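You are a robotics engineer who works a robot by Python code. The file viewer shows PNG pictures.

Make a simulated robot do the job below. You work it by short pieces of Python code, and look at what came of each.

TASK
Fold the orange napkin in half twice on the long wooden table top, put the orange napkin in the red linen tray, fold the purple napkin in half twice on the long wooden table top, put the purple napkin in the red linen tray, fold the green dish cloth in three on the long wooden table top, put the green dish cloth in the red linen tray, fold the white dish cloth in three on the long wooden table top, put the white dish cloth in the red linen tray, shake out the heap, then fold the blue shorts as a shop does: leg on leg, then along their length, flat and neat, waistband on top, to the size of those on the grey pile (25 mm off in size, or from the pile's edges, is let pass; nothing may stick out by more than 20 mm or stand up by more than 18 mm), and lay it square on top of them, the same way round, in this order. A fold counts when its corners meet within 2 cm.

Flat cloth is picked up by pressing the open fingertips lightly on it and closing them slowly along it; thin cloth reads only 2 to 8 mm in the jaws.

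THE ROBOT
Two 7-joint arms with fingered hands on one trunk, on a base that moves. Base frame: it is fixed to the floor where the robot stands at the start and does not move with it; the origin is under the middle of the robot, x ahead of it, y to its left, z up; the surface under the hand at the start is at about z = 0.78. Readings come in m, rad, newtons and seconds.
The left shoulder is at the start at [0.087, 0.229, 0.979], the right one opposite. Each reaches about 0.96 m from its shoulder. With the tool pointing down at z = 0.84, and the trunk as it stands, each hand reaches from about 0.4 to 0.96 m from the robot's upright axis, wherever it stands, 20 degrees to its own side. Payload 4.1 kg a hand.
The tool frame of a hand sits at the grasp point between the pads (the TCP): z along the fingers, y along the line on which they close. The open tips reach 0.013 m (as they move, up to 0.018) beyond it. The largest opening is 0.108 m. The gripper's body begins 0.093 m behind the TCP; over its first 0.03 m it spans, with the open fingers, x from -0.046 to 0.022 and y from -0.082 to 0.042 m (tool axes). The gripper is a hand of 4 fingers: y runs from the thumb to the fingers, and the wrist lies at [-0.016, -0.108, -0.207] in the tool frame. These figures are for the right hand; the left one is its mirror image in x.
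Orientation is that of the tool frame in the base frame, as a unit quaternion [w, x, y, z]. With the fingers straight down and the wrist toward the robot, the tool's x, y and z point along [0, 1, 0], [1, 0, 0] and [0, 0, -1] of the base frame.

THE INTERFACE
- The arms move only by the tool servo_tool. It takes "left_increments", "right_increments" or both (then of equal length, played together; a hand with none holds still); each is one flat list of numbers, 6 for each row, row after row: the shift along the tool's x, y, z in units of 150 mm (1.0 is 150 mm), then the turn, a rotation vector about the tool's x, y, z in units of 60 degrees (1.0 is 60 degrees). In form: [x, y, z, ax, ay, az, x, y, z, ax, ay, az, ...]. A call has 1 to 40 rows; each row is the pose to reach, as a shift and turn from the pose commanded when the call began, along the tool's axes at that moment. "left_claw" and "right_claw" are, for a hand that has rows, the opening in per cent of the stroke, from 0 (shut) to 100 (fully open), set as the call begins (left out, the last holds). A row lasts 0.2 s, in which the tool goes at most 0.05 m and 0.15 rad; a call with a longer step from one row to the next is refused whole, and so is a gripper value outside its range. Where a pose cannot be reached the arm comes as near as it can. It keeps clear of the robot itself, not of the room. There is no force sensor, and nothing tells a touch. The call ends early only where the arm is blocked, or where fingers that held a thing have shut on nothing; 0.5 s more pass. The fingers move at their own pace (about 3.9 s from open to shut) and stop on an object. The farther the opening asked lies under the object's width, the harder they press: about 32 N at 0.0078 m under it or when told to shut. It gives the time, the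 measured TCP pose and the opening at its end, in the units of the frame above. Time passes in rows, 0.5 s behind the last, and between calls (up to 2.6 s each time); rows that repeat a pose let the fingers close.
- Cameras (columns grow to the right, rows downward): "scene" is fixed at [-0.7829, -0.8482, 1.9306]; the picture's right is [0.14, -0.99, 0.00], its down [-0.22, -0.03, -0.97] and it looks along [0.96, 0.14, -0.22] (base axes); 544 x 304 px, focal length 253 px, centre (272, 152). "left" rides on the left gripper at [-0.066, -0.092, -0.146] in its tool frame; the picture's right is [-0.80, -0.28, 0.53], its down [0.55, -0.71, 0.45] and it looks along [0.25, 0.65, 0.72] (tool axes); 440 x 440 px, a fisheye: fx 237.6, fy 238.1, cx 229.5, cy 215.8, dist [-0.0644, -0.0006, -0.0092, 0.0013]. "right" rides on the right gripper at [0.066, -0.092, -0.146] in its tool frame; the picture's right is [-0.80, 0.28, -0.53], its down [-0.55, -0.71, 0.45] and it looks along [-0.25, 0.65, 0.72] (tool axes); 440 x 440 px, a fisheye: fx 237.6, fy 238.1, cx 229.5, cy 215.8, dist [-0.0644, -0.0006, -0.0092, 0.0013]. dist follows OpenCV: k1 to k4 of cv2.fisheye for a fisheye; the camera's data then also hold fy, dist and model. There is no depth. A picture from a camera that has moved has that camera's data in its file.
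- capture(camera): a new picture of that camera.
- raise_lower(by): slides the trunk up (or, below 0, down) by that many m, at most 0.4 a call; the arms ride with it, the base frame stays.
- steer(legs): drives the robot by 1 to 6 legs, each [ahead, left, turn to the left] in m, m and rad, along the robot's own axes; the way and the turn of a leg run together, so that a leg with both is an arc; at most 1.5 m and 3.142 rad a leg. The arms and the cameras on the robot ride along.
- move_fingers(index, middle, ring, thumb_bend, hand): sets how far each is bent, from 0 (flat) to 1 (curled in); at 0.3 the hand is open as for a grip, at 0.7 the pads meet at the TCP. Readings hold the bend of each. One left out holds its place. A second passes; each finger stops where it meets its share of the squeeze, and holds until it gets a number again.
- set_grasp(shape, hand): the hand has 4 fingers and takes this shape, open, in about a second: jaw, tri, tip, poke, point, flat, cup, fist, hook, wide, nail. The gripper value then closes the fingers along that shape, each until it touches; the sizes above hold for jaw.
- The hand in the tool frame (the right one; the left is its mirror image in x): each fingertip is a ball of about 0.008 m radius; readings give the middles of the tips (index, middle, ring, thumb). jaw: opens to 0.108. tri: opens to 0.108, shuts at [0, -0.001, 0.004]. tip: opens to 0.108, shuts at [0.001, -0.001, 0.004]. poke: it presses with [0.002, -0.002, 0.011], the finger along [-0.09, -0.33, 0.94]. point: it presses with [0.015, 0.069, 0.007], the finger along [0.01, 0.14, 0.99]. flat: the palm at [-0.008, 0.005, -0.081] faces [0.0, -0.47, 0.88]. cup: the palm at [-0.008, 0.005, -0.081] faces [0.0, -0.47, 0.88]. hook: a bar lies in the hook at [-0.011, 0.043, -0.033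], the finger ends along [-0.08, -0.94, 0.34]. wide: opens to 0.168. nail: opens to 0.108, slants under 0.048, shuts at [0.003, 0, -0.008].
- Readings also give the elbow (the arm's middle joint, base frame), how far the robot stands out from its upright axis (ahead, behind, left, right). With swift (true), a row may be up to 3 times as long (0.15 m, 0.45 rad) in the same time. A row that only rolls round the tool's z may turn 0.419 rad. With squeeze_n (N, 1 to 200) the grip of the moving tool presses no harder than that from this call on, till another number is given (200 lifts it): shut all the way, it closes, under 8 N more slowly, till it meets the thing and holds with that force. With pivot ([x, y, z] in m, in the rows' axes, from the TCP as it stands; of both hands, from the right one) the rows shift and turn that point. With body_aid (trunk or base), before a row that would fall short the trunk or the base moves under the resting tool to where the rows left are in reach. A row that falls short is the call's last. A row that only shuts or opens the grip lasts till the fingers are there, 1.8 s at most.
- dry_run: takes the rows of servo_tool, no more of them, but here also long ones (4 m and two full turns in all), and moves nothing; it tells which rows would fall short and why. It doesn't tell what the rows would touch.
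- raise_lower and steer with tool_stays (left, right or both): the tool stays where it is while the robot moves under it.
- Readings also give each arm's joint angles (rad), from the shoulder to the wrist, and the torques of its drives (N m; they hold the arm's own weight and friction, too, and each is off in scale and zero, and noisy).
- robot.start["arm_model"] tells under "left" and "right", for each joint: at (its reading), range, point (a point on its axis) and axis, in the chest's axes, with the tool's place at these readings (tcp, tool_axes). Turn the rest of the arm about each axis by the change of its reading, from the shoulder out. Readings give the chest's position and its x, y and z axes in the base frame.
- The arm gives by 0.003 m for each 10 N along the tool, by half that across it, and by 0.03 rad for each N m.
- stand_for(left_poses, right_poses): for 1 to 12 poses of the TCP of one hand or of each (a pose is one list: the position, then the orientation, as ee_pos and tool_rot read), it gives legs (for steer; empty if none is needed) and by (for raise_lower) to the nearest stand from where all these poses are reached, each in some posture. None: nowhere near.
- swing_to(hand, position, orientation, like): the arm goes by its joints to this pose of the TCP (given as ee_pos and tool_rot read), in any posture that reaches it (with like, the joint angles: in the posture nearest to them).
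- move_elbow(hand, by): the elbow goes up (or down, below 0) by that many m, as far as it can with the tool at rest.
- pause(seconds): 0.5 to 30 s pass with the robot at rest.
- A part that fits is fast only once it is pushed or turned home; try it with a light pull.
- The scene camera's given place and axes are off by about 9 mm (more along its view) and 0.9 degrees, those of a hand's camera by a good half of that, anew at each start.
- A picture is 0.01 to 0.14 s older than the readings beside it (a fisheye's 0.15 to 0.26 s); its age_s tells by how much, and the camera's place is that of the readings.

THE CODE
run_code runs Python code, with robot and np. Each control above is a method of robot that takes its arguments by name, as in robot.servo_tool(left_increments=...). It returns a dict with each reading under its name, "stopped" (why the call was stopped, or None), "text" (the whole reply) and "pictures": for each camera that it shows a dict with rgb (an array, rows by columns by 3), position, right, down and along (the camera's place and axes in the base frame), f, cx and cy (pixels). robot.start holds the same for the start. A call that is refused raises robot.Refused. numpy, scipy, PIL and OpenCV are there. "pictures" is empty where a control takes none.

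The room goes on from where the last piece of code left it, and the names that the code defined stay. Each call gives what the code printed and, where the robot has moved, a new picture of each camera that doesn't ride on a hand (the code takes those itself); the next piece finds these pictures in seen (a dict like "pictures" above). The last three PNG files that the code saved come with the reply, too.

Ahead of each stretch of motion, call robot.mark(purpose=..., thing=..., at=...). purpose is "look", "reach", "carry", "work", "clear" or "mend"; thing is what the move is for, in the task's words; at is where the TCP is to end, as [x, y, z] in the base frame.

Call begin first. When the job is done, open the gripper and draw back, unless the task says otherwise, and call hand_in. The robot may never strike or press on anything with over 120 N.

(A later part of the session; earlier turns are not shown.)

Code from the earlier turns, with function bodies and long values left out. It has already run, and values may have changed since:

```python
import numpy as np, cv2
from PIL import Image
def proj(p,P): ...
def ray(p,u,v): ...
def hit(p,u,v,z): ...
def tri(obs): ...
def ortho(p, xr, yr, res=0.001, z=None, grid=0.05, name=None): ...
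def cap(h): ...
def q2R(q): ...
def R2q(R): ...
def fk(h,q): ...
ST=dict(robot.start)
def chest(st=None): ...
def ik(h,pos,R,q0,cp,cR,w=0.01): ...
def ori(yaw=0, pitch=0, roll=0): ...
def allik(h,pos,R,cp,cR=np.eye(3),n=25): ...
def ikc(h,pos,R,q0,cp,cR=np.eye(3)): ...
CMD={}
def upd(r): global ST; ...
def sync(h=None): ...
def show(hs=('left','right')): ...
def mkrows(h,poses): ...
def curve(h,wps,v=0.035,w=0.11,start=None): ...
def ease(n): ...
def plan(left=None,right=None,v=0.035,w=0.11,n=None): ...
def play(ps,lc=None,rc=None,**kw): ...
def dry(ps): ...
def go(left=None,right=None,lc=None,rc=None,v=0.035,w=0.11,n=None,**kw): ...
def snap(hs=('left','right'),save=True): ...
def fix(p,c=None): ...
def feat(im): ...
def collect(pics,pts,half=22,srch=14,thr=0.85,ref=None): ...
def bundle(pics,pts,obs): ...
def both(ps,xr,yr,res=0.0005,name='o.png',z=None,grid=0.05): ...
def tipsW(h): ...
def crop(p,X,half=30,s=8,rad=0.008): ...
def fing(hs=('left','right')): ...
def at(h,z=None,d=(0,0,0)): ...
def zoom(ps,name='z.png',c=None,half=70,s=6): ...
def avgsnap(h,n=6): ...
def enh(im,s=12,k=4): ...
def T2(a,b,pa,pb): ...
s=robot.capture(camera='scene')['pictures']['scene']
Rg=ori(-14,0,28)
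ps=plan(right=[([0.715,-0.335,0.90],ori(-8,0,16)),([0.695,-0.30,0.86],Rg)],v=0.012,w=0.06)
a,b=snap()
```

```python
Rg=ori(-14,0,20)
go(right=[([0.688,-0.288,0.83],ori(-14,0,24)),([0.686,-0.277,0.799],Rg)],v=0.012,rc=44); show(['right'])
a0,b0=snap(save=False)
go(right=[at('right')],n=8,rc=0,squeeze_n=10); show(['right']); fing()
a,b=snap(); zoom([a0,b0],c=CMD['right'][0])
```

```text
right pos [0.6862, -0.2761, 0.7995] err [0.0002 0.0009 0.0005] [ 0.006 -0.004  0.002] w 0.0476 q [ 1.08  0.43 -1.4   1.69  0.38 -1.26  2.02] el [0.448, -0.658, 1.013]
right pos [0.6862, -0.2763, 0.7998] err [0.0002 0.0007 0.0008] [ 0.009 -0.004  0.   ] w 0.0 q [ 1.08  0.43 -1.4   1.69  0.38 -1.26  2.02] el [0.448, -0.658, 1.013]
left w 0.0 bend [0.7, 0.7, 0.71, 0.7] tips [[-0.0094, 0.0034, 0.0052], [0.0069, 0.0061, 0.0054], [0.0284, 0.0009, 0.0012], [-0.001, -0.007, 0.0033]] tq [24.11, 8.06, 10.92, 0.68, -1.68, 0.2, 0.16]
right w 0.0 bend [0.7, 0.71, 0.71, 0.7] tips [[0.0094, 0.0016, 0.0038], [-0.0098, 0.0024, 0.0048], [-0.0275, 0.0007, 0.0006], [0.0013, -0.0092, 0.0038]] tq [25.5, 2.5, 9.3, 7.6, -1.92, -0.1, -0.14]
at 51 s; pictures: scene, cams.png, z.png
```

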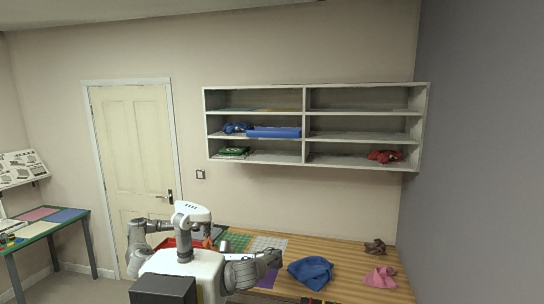

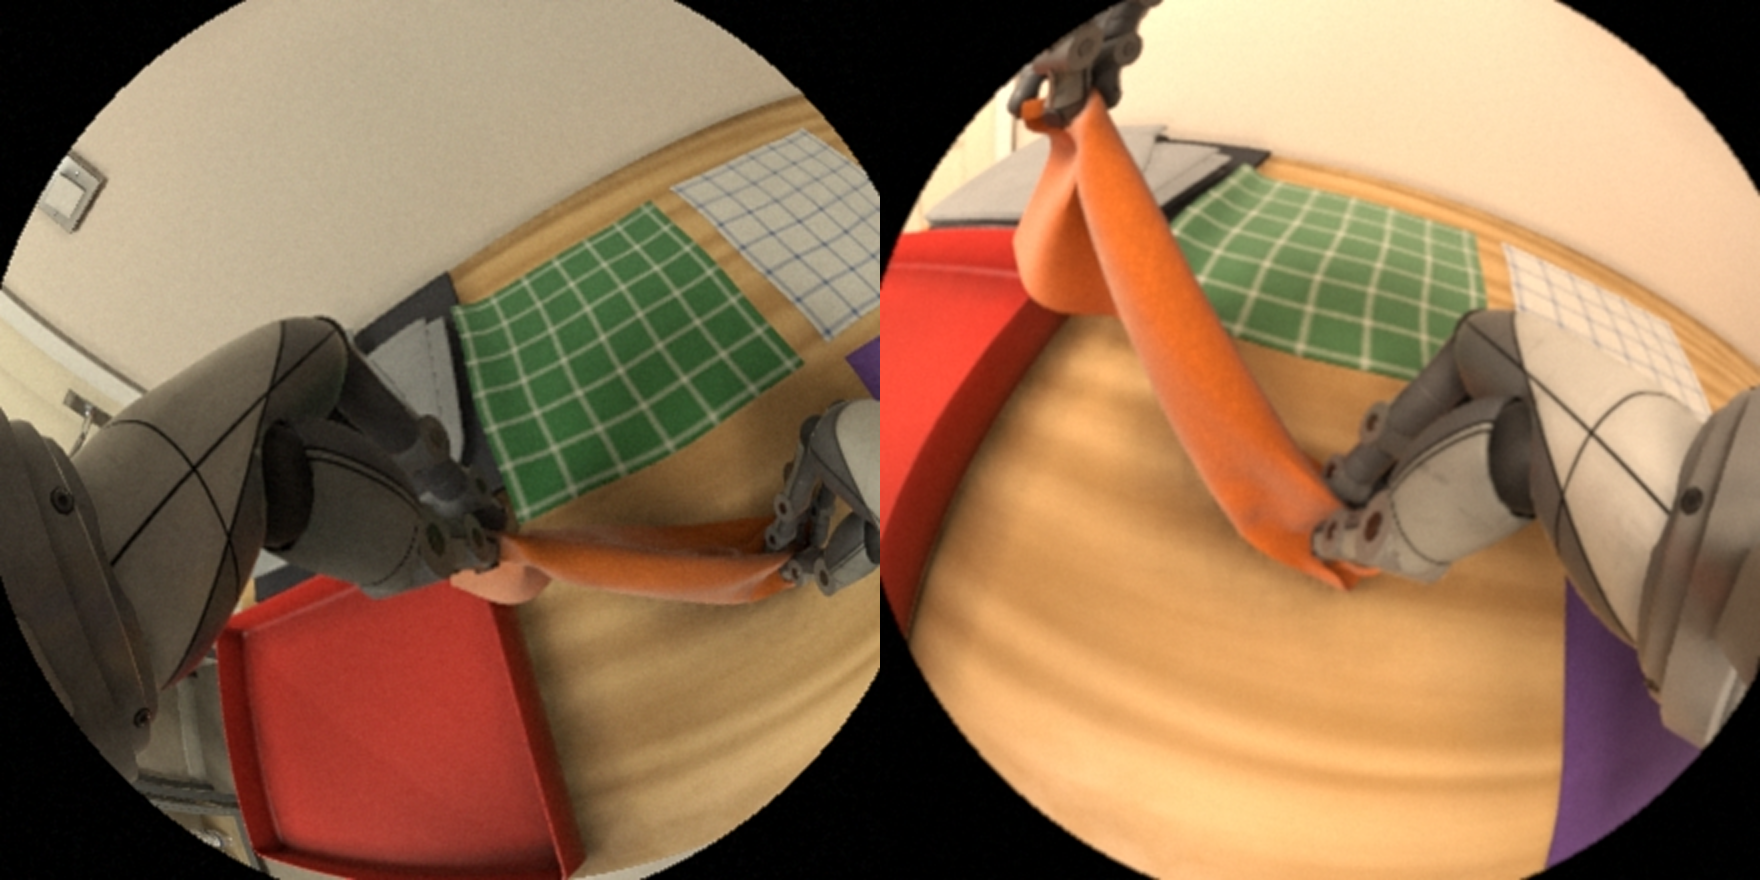

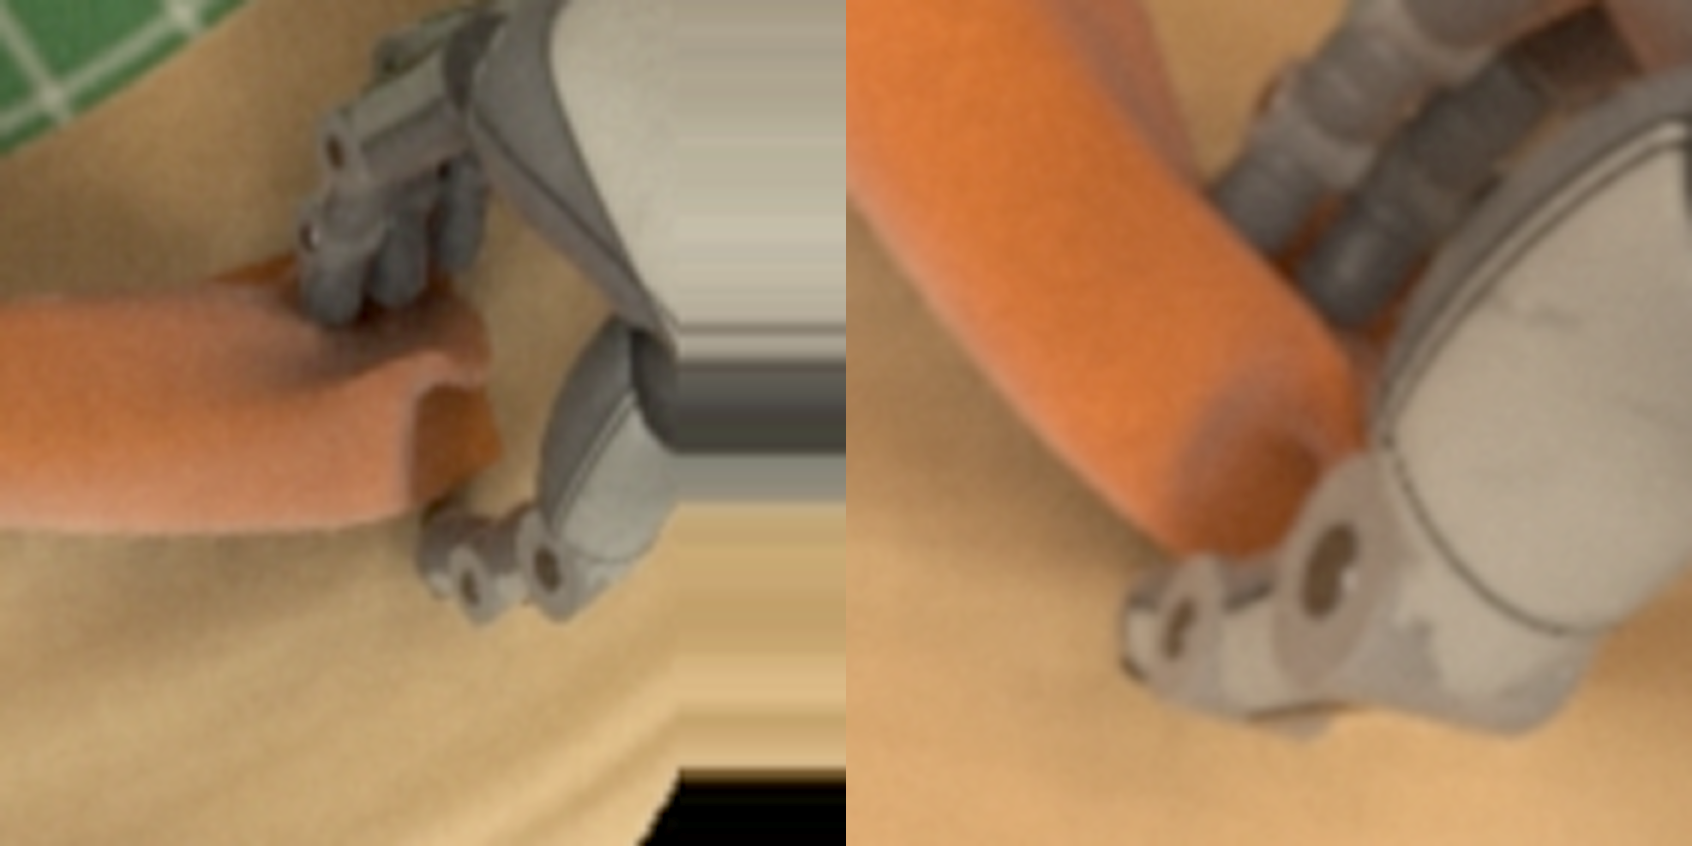

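```python
go(right=[([0.70,-0.322,0.862],ori(-8,0,14)),([0.735,-0.346,0.945],ori(0))],v=0.02,w=0.06); show(); fing()
a,b=snap()
```

```text
left pos [0.7406, -0.1473, 0.9449] err [ 0.0006  0.0007 -0.0001] [-0.001  0.004  0.003] w 0.0 q [ 1.27  1.02 -1.31  1.88  0.88 -1.18  1.29] el [0.406, 0.128, 1.169]
right pos [0.7346, -0.3458, 0.9448] err [-0.0004  0.0002 -0.0002] [ 0.006 -0.    -0.003] w 0.0 q [ 1.42  0.59 -1.37  1.72  0.84 -1.37  1.52] el [0.483, -0.678, 1.159]
left w 0.0 bend [0.7, 0.7, 0.71, 0.7] tips [[-0.0094, 0.0034, 0.0052], [0.0069, 0.0061, 0.0054], [0.0284, 0.0009, 0.0012], [-0.001, -0.007, 0.0033]] tq [22.9, 8.12, 10.21, 1.04, -1.46, 0.2, 0.11]
right w 0.0 bend [0.7, 0.71, 0.71, 0.7] tips [[0.0094, 0.0016, 0.0038], [-0.0098, 0.0024, 0.0048], [-0.0275, 0.0007, 0.0006], [0.0013, -0.0092, 0.0038]] tq [29.6, 5.32, 11.02, 3.69, -2.08, -0.25, -0.21]
at 54 s; pictures: scene, cams.png
```

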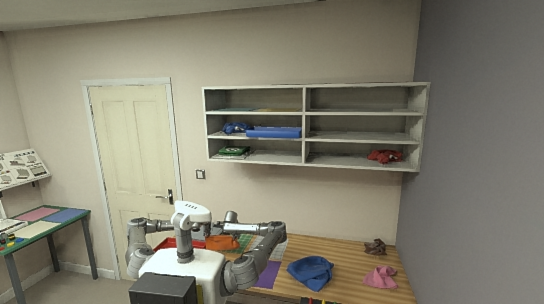

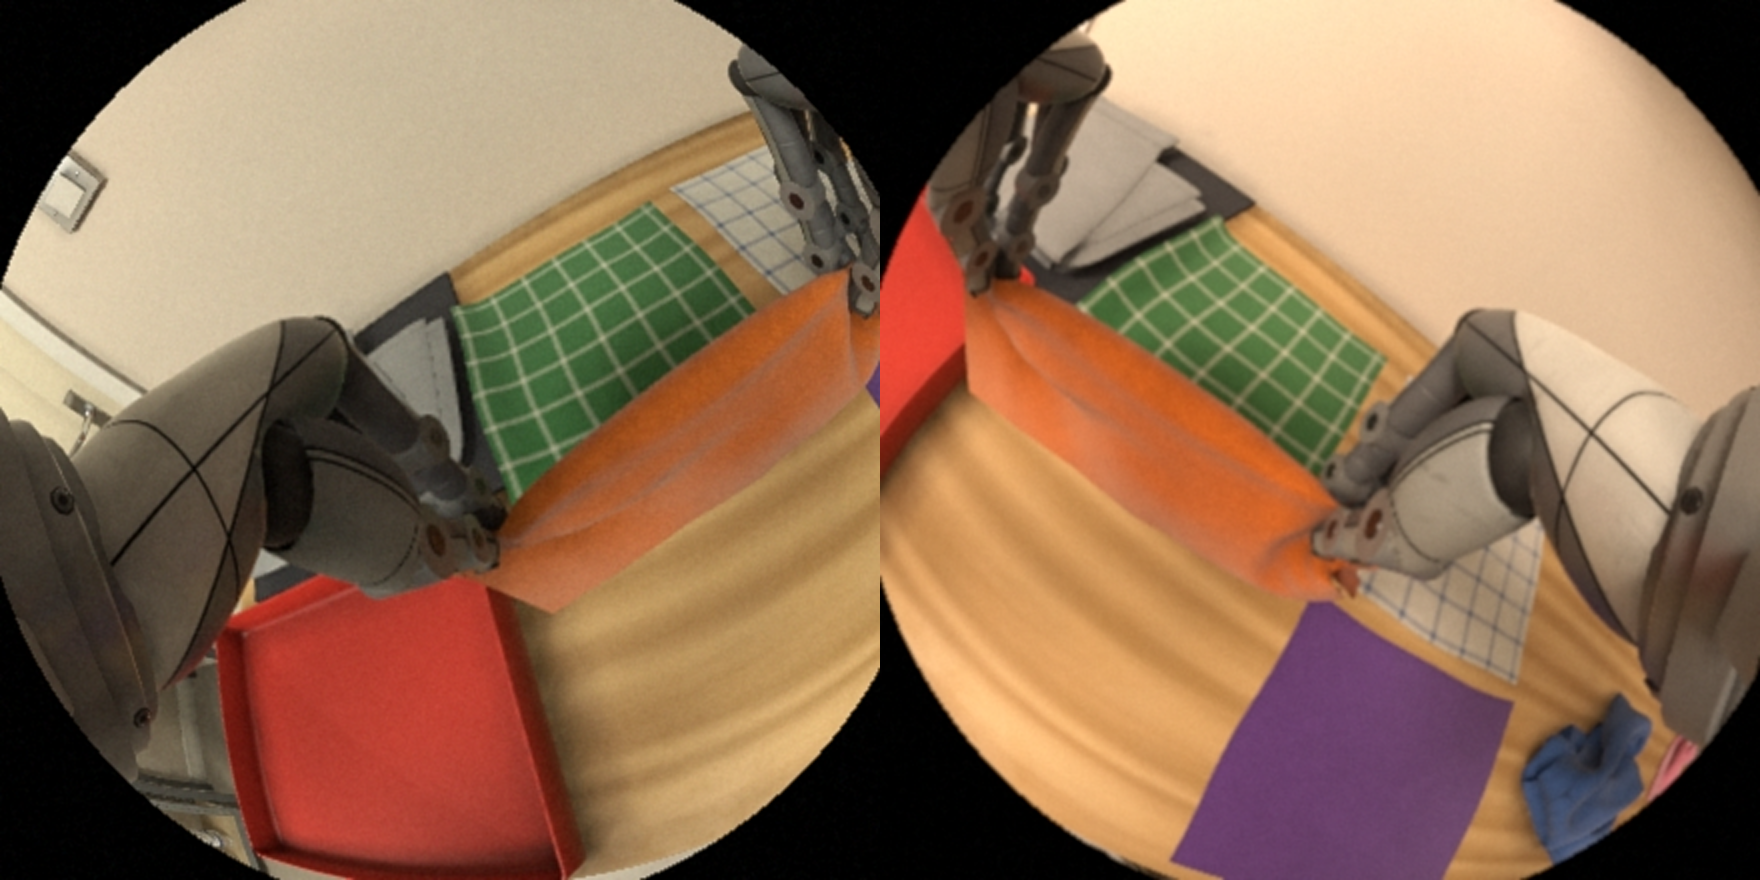

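```python
def vert(p,x,yr,zr,res=0.0005):
    zs=np.arange(zr[1],zr[0],-res); ys=np.arange(yr[1],yr[0],-res); Z,Y=np.meshgrid(zs,ys,indexing='ij')
    uv=proj(p,np.stack([np.full_like(Z,x),Y,Z],-1)).astype(np.float32)
    im=cv2.remap(np.ascontiguousarray(p['rgb']),uv[...,0],uv[...,1],cv2.INTER_CUBIC)
    for z in np.arange(np.ceil(zr[0]/.05)*.05,zr[1],.05):
        r=int((zr[1]-z)/res); cv2.line(im,(0,r),(15,r),(255,255,255),1); cv2.putText(im,'%.2f'%z,(16,r+4),0,0.4,(0,255,255),1)
    for y in np.arange(np.ceil(yr[0]/.05)*.05,yr[1],.05):
        c=int((yr[1]-y)/res); cv2.line(im,(c,0),(c,15),(255,255,255),1); cv2.putText(im,'%.2f'%y,(c-16,26),0,0.4,(0,255,255),1)
    return im
s=avgsnap('left'); s2=avgsnap('right')
Image.fromarray(np.hstack([enh(vert(fix(p),0.735,(-0.44,-0.06),(0.76,1.0)),k=3) for p in (s,s2)])).save('v.png')
def scene(box=(170,205,290,285),k=10):
    im=np.mean([robot.capture(camera='scene')['pictures']['scene']['rgb'] for i in range(3)],0).astype(np.uint8)
    Image.fromarray(im).crop(box).resize(((box[2]-box[0])*k,(box[3]-box[1])*k),Image.BICUBIC).save('s.png')
scene()
T2(a,b,(553,613),(967,390))
```

```text
frame diff 5.4628013085399445
frame diff 9.570461432506887
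[ 0.726 -0.138  0.843] 0.0008
at 59 s; pictures: v.png, s.png
```

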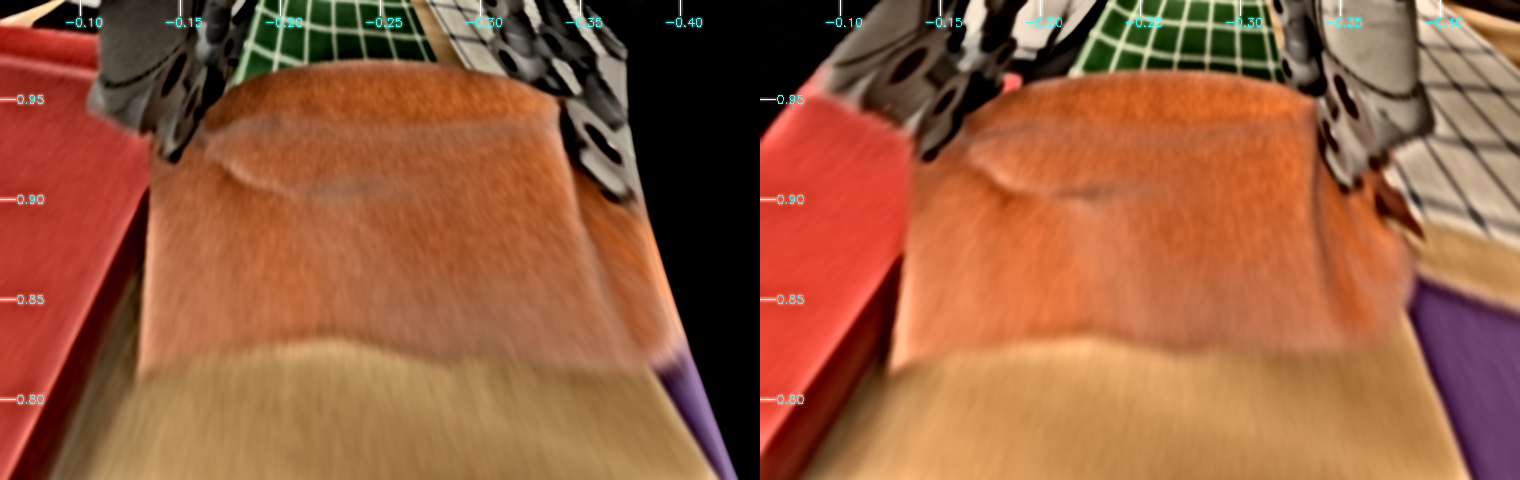

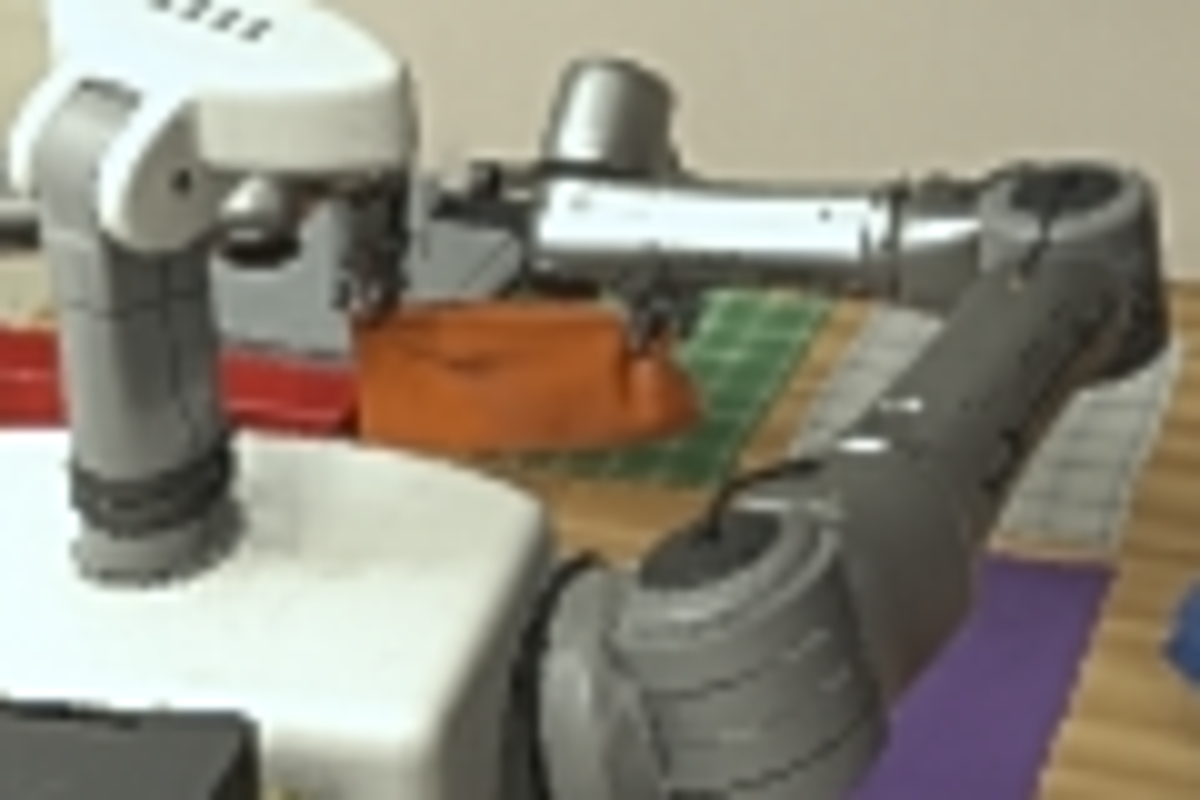

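```python
robot.mark(purpose='mend',thing='orange napkin',at=[0.60,-0.147,0.81])
def yy(y): return [([0.74,y,0.90],ori(0,3)),([0.69,y,0.855],ori(0,12)),([0.63,y,0.822],ori(0,20)),([0.60,y,0.812],ori(0,20))]
ps=plan(left=yy(-0.148),right=yy(-0.348),v=0.02,w=0.06); dry(ps); play(ps); show()
a0,b0=snap(save=False); both([a0,b0],(0.48,0.88),(-0.46,-0.06),name='o0.png')
robot.mark(purpose='clear',thing='orange napkin',at=[0.6,-0.147,0.89])
go(left=[at('left',d=(0,0,0.004))],right=[at('right',d=(0,0,0.004))],n=4,lc=35,rc=35)
go(left=[([0.61,-0.145,0.89],ori(0,5))],right=[([0.61,-0.355,0.89],ori(0,5))],v=0.025); show()
a,b=snap()
def look(ps,xr,yr,res=0.0005,name='o.png',z=None,k=4):
    Image.fromarray(np.hstack([enh(ortho(fix(p),xr,yr,res,z=z),k=k) for p in ps])).save(name)
look([a,b],(0.48,0.88),(-0.46,-0.06))
```

```text
every row is in reach
left fingertips at the last pose, as now bent (base frame): [[0.604, -0.158, 0.809], [0.607, -0.141, 0.81], [0.601, -0.12, 0.812], [0.594, -0.149, 0.806]]
right fingertips at the last pose, as now bent (base frame): [[0.604, -0.339, 0.809], [0.604, -0.357, 0.808], [0.6, -0.375, 0.811], [0.593, -0.346, 0.805]]
left pos [0.5999, -0.148, 0.8121] err [-0.0001  0.      0.0001] [-0.002  0.004  0.004] w 0.0 q [ 0.74  1.05 -1.42  2.2  -0.15 -1.27  1.74] el [0.311, 0.179, 1.033]
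right pos [0.5997, -0.3475, 0.8113] err [-0.0003  0.0005 -0.0007] [ 0.002 -0.002 -0.004] w 0.0 q [ 1.08  0.54 -1.67  2.03  0.03 -1.63  1.93] el [0.442, -0.698, 1.022]
left pos [0.61, -0.1451, 0.8907] err [ 0.     -0.0001  0.0007] [0.001 0.004 0.004] w 0.0381 q [ 1.01  1.14 -1.32  2.31  0.48 -1.32  1.57] el [0.346, 0.181, 1.119]
right pos [0.6095, -0.3545, 0.8897] err [-0.0005  0.0005 -0.0003] [ 0.007  0.001 -0.004] w 0.0371 q [ 1.22  0.63 -1.43  2.13  0.52 -1.61  1.78] el [0.461, -0.713, 1.089]
at 66 s; pictures: scene, o0.png, cams.png, o.png
```

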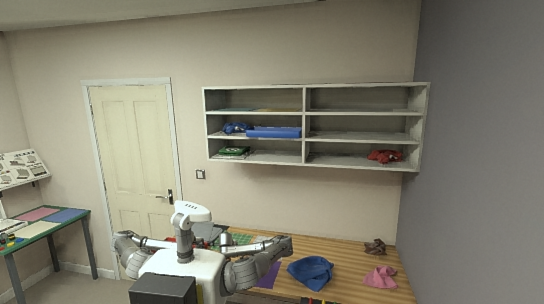

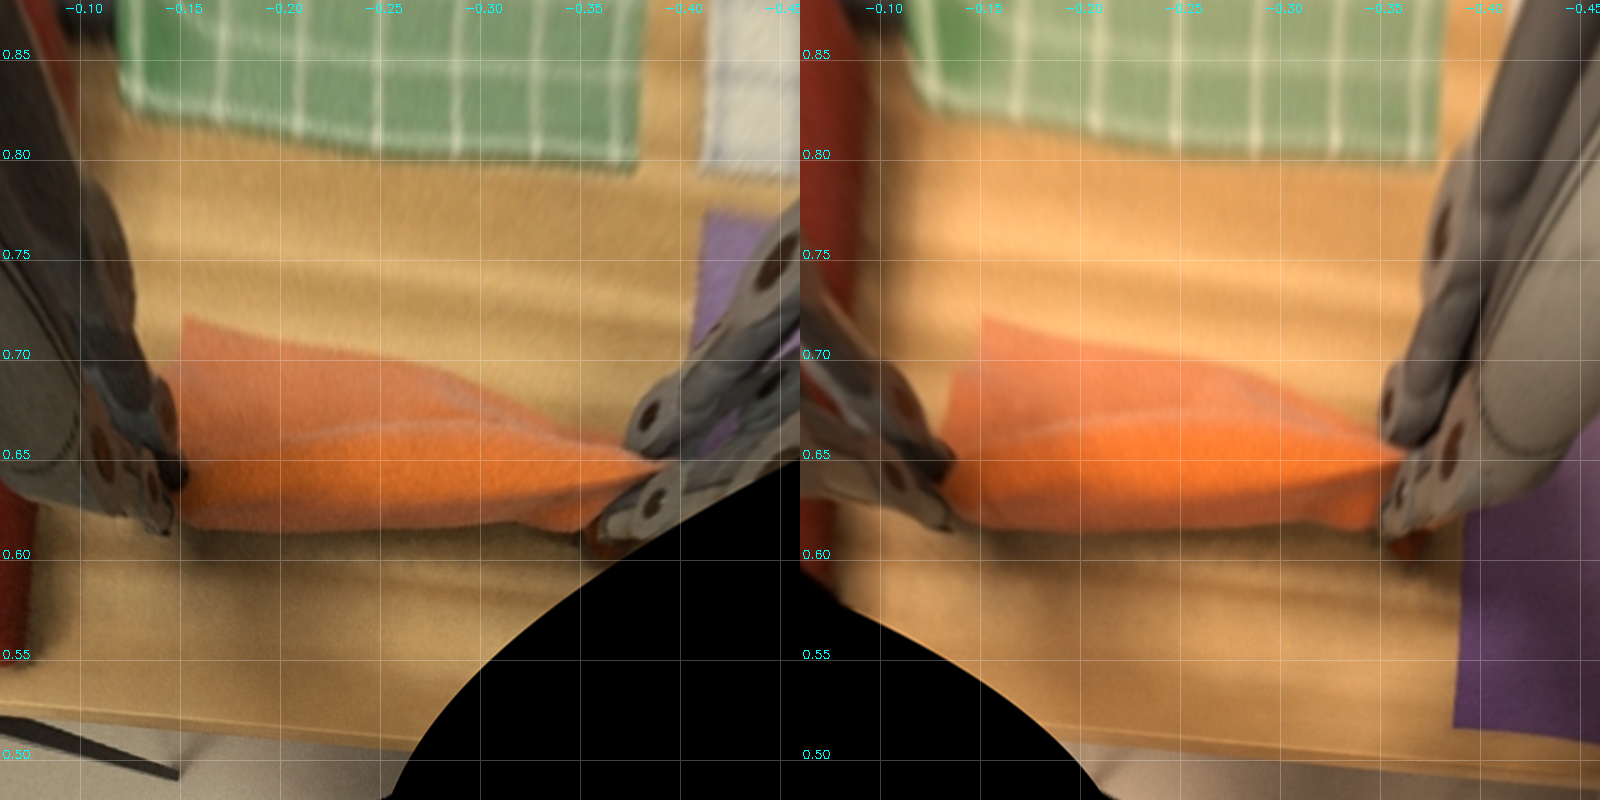

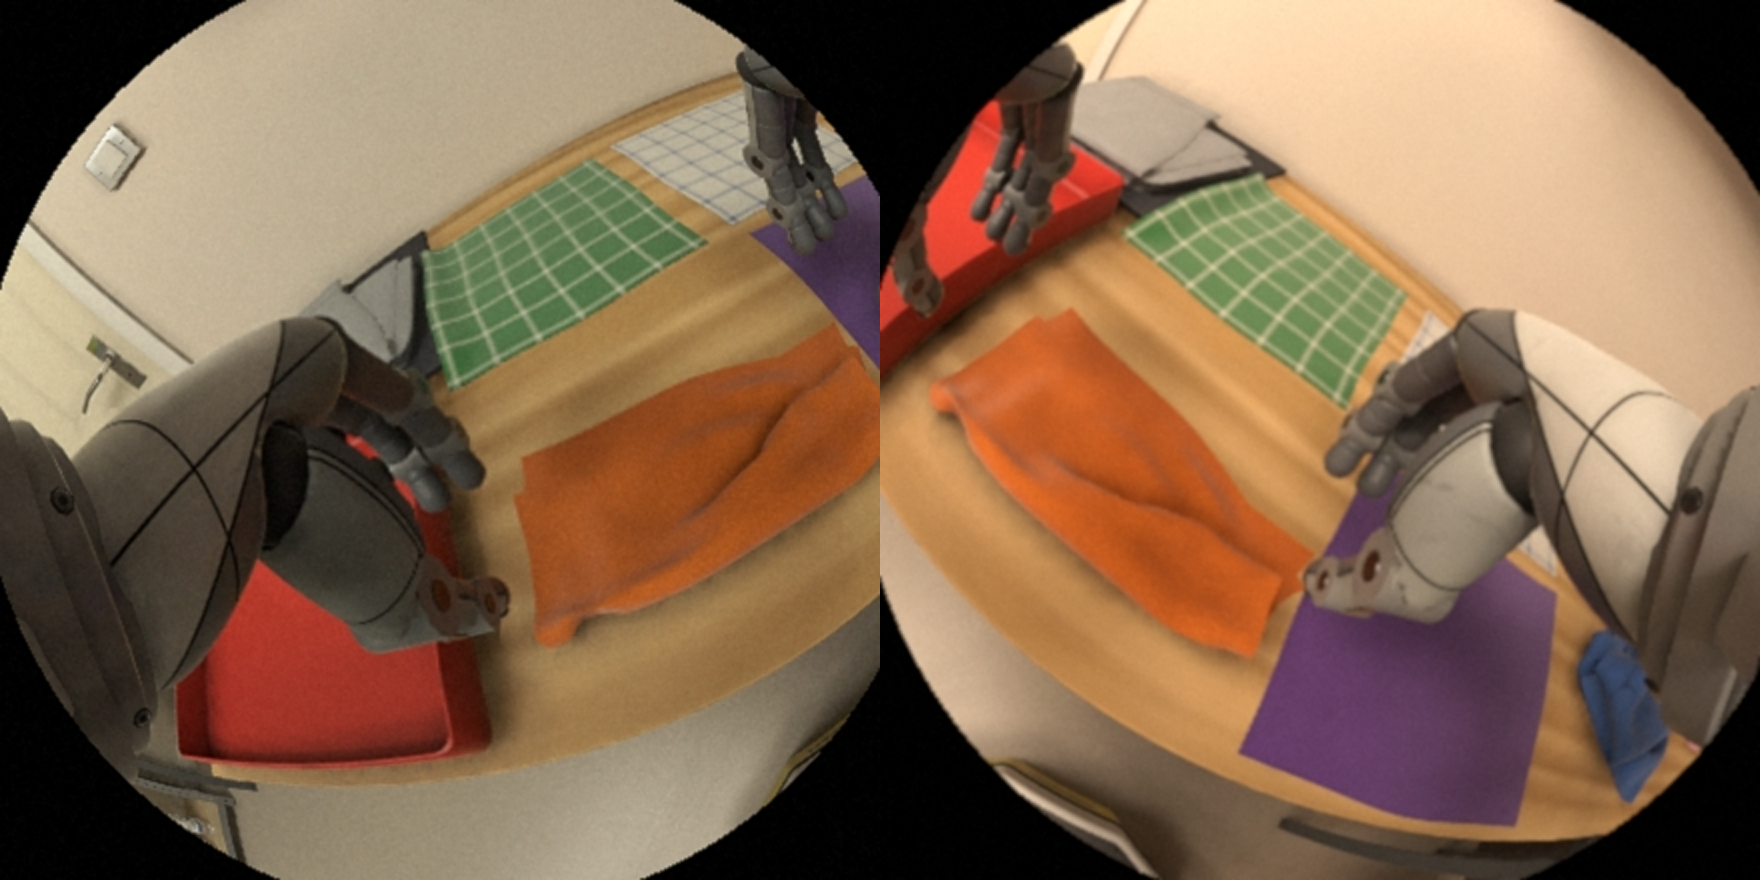

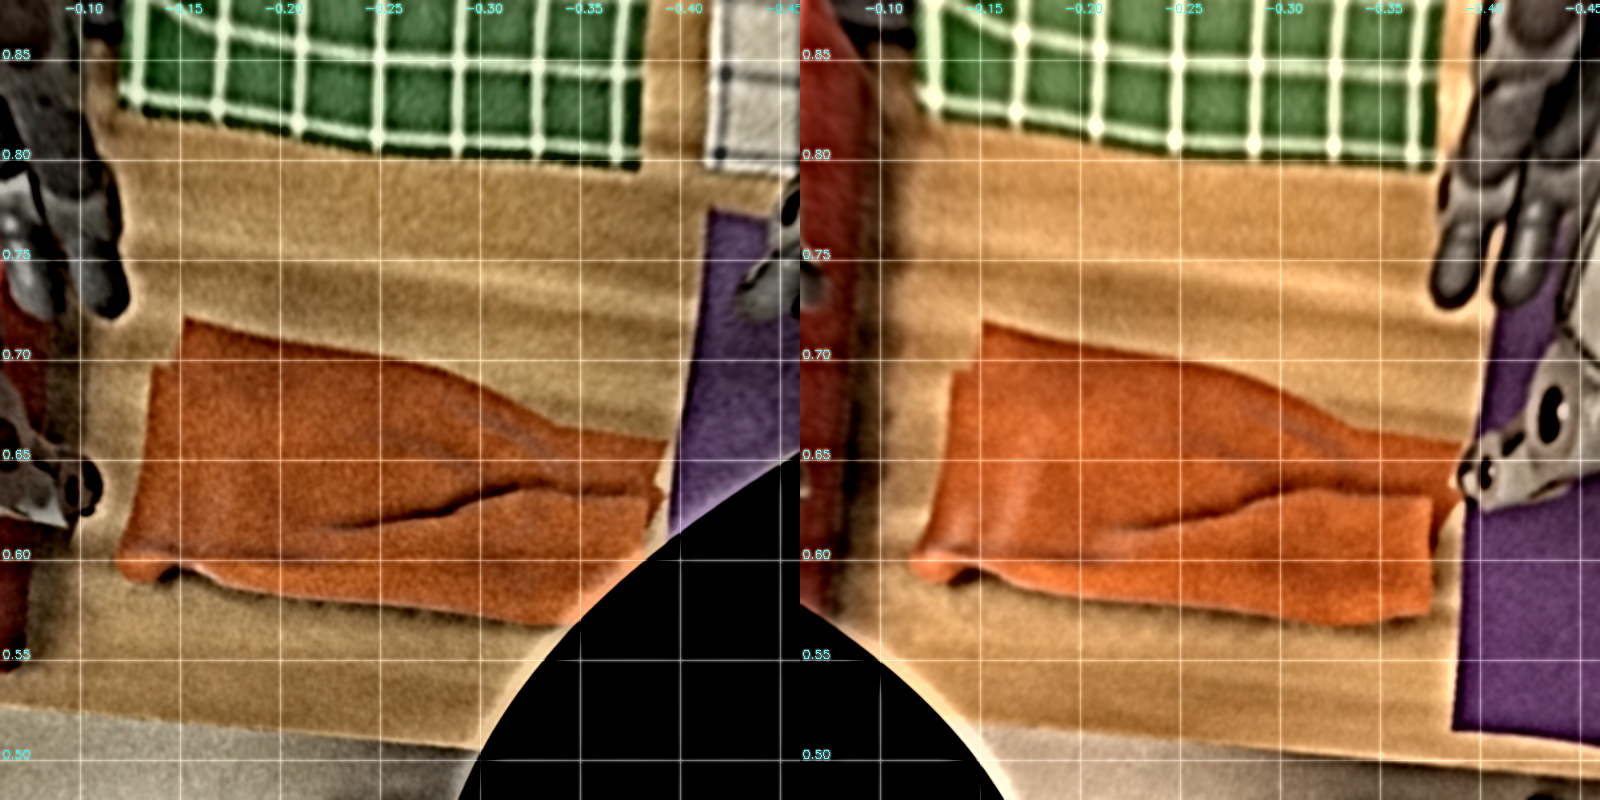

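```python
def avgsnap(h,n=6):
    ps=[robot.capture(camera=h)['pictures'][h] for i in range(n)]
    p=ps[-1]; p['rgb']=np.mean([q['rgb'].astype(np.float32) for q in ps],0).round().astype(np.uint8); p['hand']=h; p['tcp']=np.array(ST[h+'_ee_pos']); p['R']=q2R(ST[h+'_tool_rot']); return p
a2,b2=avgsnap('left',10),avgsnap('right',10)
def gray(im,lo=2,hi=98,m=None):
    g=cv2.GaussianBlur(im.astype(np.float32)[...,:2].mean(2),(0,0),1.0); l,h=np.percentile(g[m] if m is not None else g,[lo,hi]); return np.clip((g-l)/(h-l)*200+25,0,255).astype(np.uint8)
ims=[]
for p in (a2,b2):
    im=ortho(fix(p),(0.55,0.74),(-0.42,-0.1),0.00025,z=0.781,grid=0); m=(im[...,0].astype(int)>1.75*im[...,1])
    ims.append(gray(im,m=m))
Image.fromarray(np.vstack(ims)).save('o.png')
```

```text
at 66 s; pictures: o.png
```

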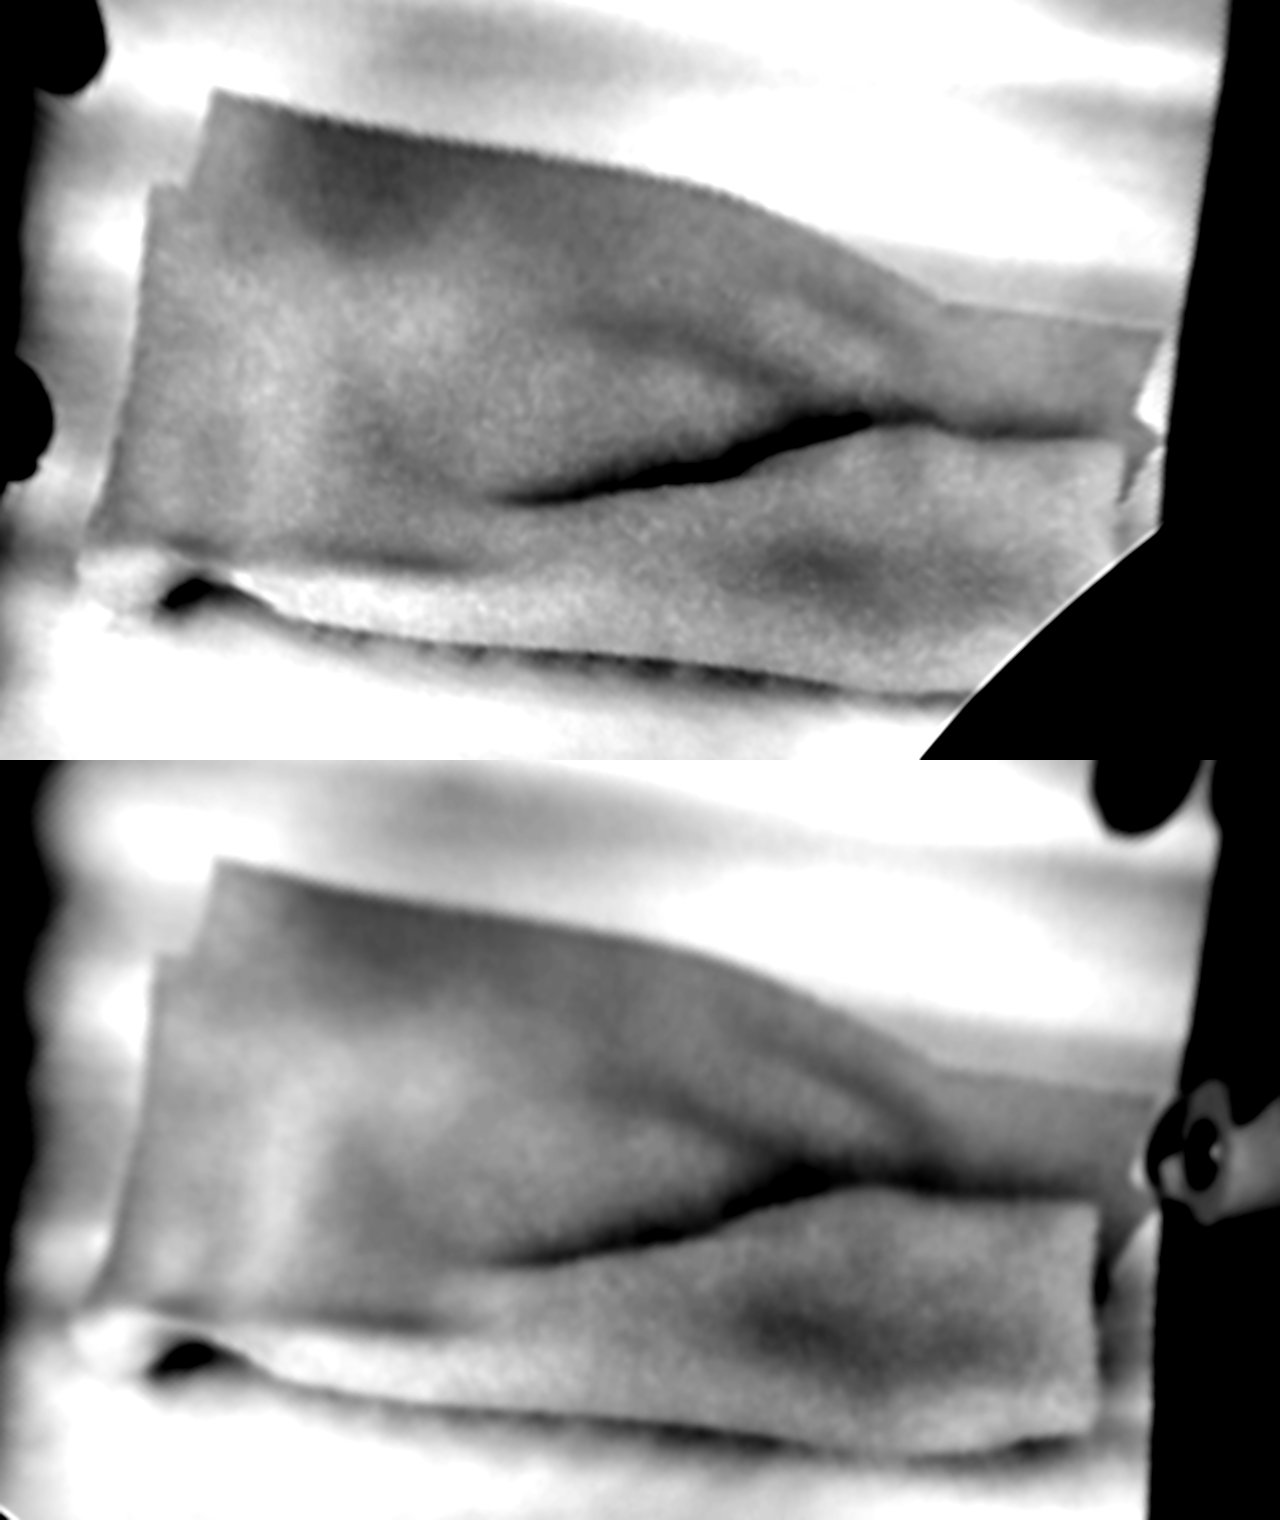

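```python
robot.mark(purpose='mend',thing='orange napkin',at=[0.704,-0.183,0.791])
ps=plan(left=[([0.68,-0.17,0.86],ori(-60)),([0.704,-0.183,0.82],ori(-92)),[0.704,-0.183,0.791]],right=[([0.60,-0.43,0.90],ori(60))],v=0.02,w=0.12); dry(ps)
play(ps,lc=30); show(); fing(['left'])
a0,b0=snap(save=False)
go(left=[at('left',0.7905)],n=7,lc=0,squeeze_n=10); show(); fing(['left'])
a,b=snap(); zoom([a0,a],c=CMD['left'][0])
```

```text
every row is in reach
left fingertips at the last pose, as now bent (base frame): [[0.694, -0.21, 0.787], [0.713, -0.21, 0.787], [0.731, -0.211, 0.791], [0.707, -0.155, 0.788]]
right fingertips at the last pose, as now bent (base frame): [[0.605, -0.402, 0.895], [0.622, -0.412, 0.896], [0.637, -0.421, 0.9], [0.588, -0.454, 0.897]]
left pos [0.7041, -0.1844, 0.7928] err [ 0.0001 -0.0014  0.0018] [-0.004  0.004  0.001] w 0.0313 q [ 1.2   0.83 -1.32  1.35  2.05 -0.96 -1.09] el [0.435, 0.078, 1.116]
right pos [0.5997, -0.4296, 0.899] err [-0.0003  0.0004 -0.001 ] [ 0.008 -0.002 -0.005] w 0.0371 q [ 1.38  1.05 -1.57  2.15  1.08 -0.65  0.57] el [0.407, -0.83, 1.197]
left w 0.0313 bend [0.6, 0.59, 0.61, 0.59] tips [[-0.0082, 0.0222, 0.004], [0.0103, 0.0219, 0.0035], [0.0281, 0.02, -0.0002], [0.0006, -0.0201, 0.0017]] tq [22.62, 7.85, 7.49, 1.12, -0.5, 0.36, 0.03]
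left pos [0.7043, -0.1832, 0.7925] err [ 0.0003 -0.0002  0.002 ] [-0.002  0.004  0.001] w 0.0082 q [ 1.2   0.83 -1.32  1.35  2.05 -0.96 -1.09] el [0.435, 0.078, 1.116]
right pos [0.5996, -0.4299, 0.8995] err [-0.0004  0.0001 -0.0005] [ 0.01  -0.003 -0.005] w 0.0371 q [ 1.38  1.05 -1.57  2.15  1.08 -0.65  0.56] el [0.407, -0.83, 1.198]
left w 0.0082 bend [0.7, 0.71, 0.7, 0.68] tips [[-0.0079, 0.0101, 0.0032], [0.0099, 0.0069, 0.0028], [0.0282, 0.0073, 0.0009], [-0.0021, -0.0061, 0.0008]] tq [23.37, 7.39, 7.77, 1.01, -0.26, 0.23, -0.06]
at 73 s; pictures: scene, cams.png, z.png
```

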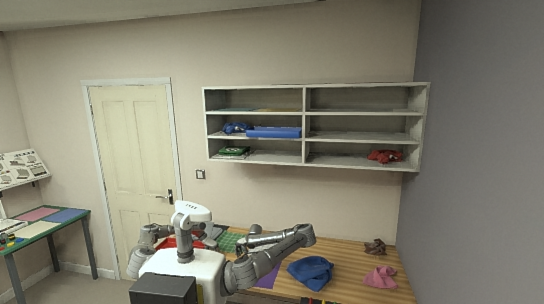

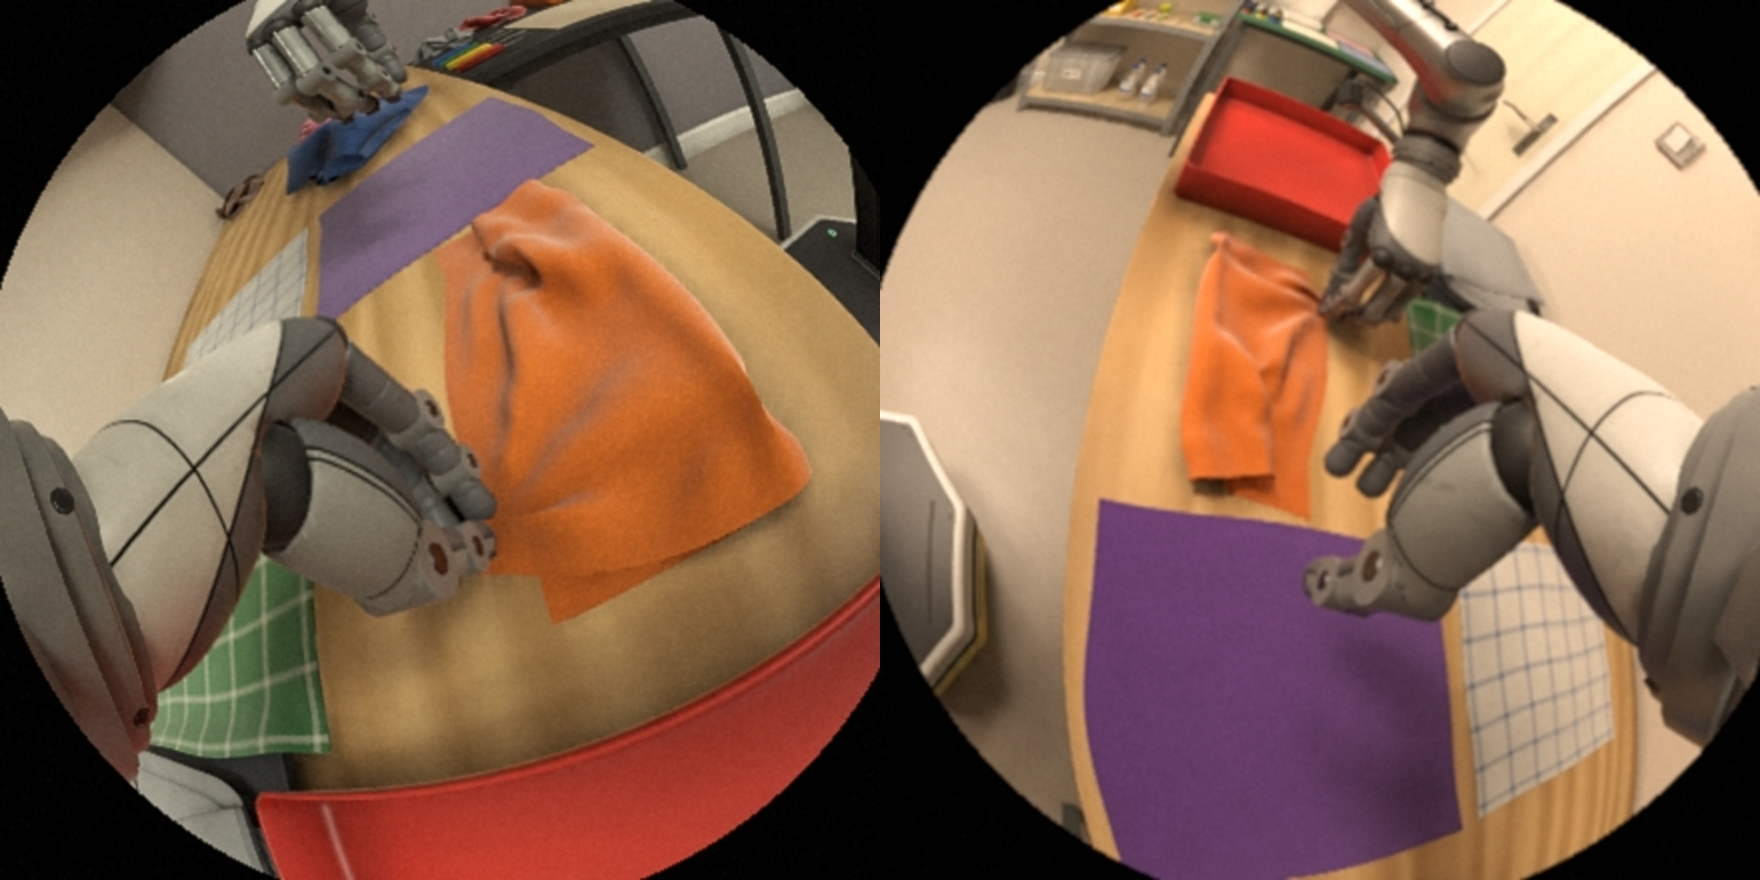

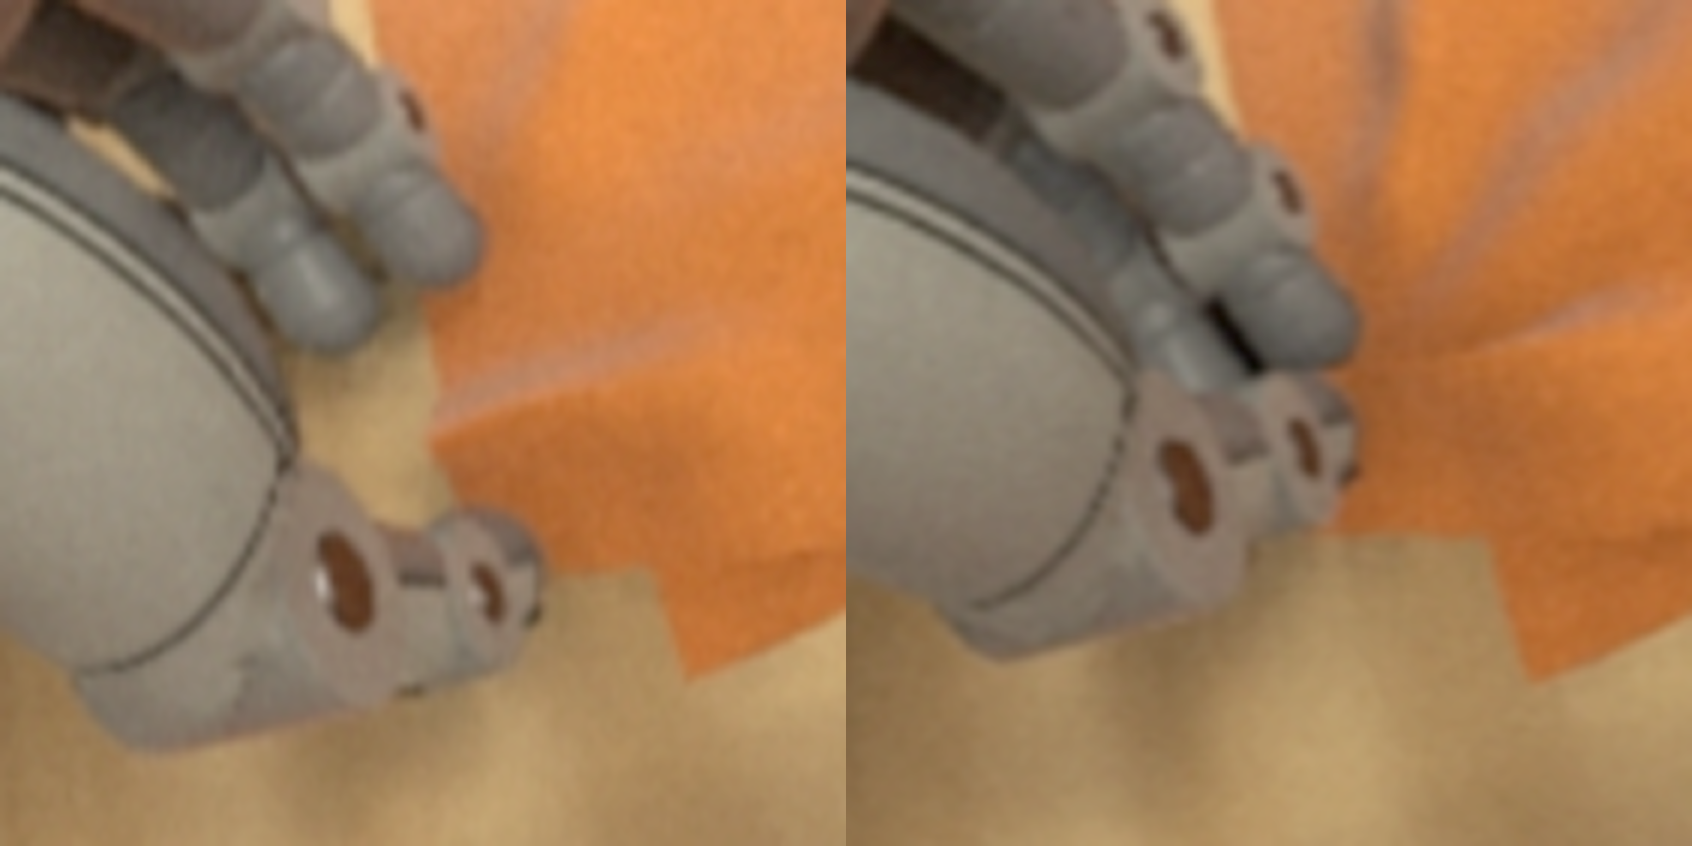

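```python
go(left=[at('left',0.7925)],n=3); fing(['left'])
go(left=[[0.695,-0.18,0.82],[0.63,-0.17,0.865]],v=0.018); show(['left']); fing(['left'])
a,b=snap()
```

```text
left w 0.0078 bend [0.7, 0.71, 0.7, 0.68] tips [[-0.0079, 0.0101, 0.0032], [0.0099, 0.0069, 0.0028], [0.028, 0.0058, 0.0008], [-0.0018, -0.0042, 0.001]] tq [25.99, 8.26, 9.7, 1.09, -0.16, 0.46, 0.1]
left pos [0.6301, -0.1706, 0.8651] err [ 0.0001 -0.0006  0.0001] [0.    0.004 0.001] w 0.0044 q [ 1.25  1.08 -1.34  1.78  2.   -0.89 -0.86] el [0.391, 0.145, 1.172]
left w 0.0044 bend [0.69, 0.71, 0.71, 0.72] tips [[-0.0081, 0.009, 0.0036], [0.0099, 0.0061, 0.0019], [0.0275, 0.0049, -0.0002], [-0.0018, -0.0042, 0.001]] tq [21.39, 7.61, 9.54, 1.34, -0.18, 0.52, 0.05]
at 76 s; pictures: scene, cams.png
```

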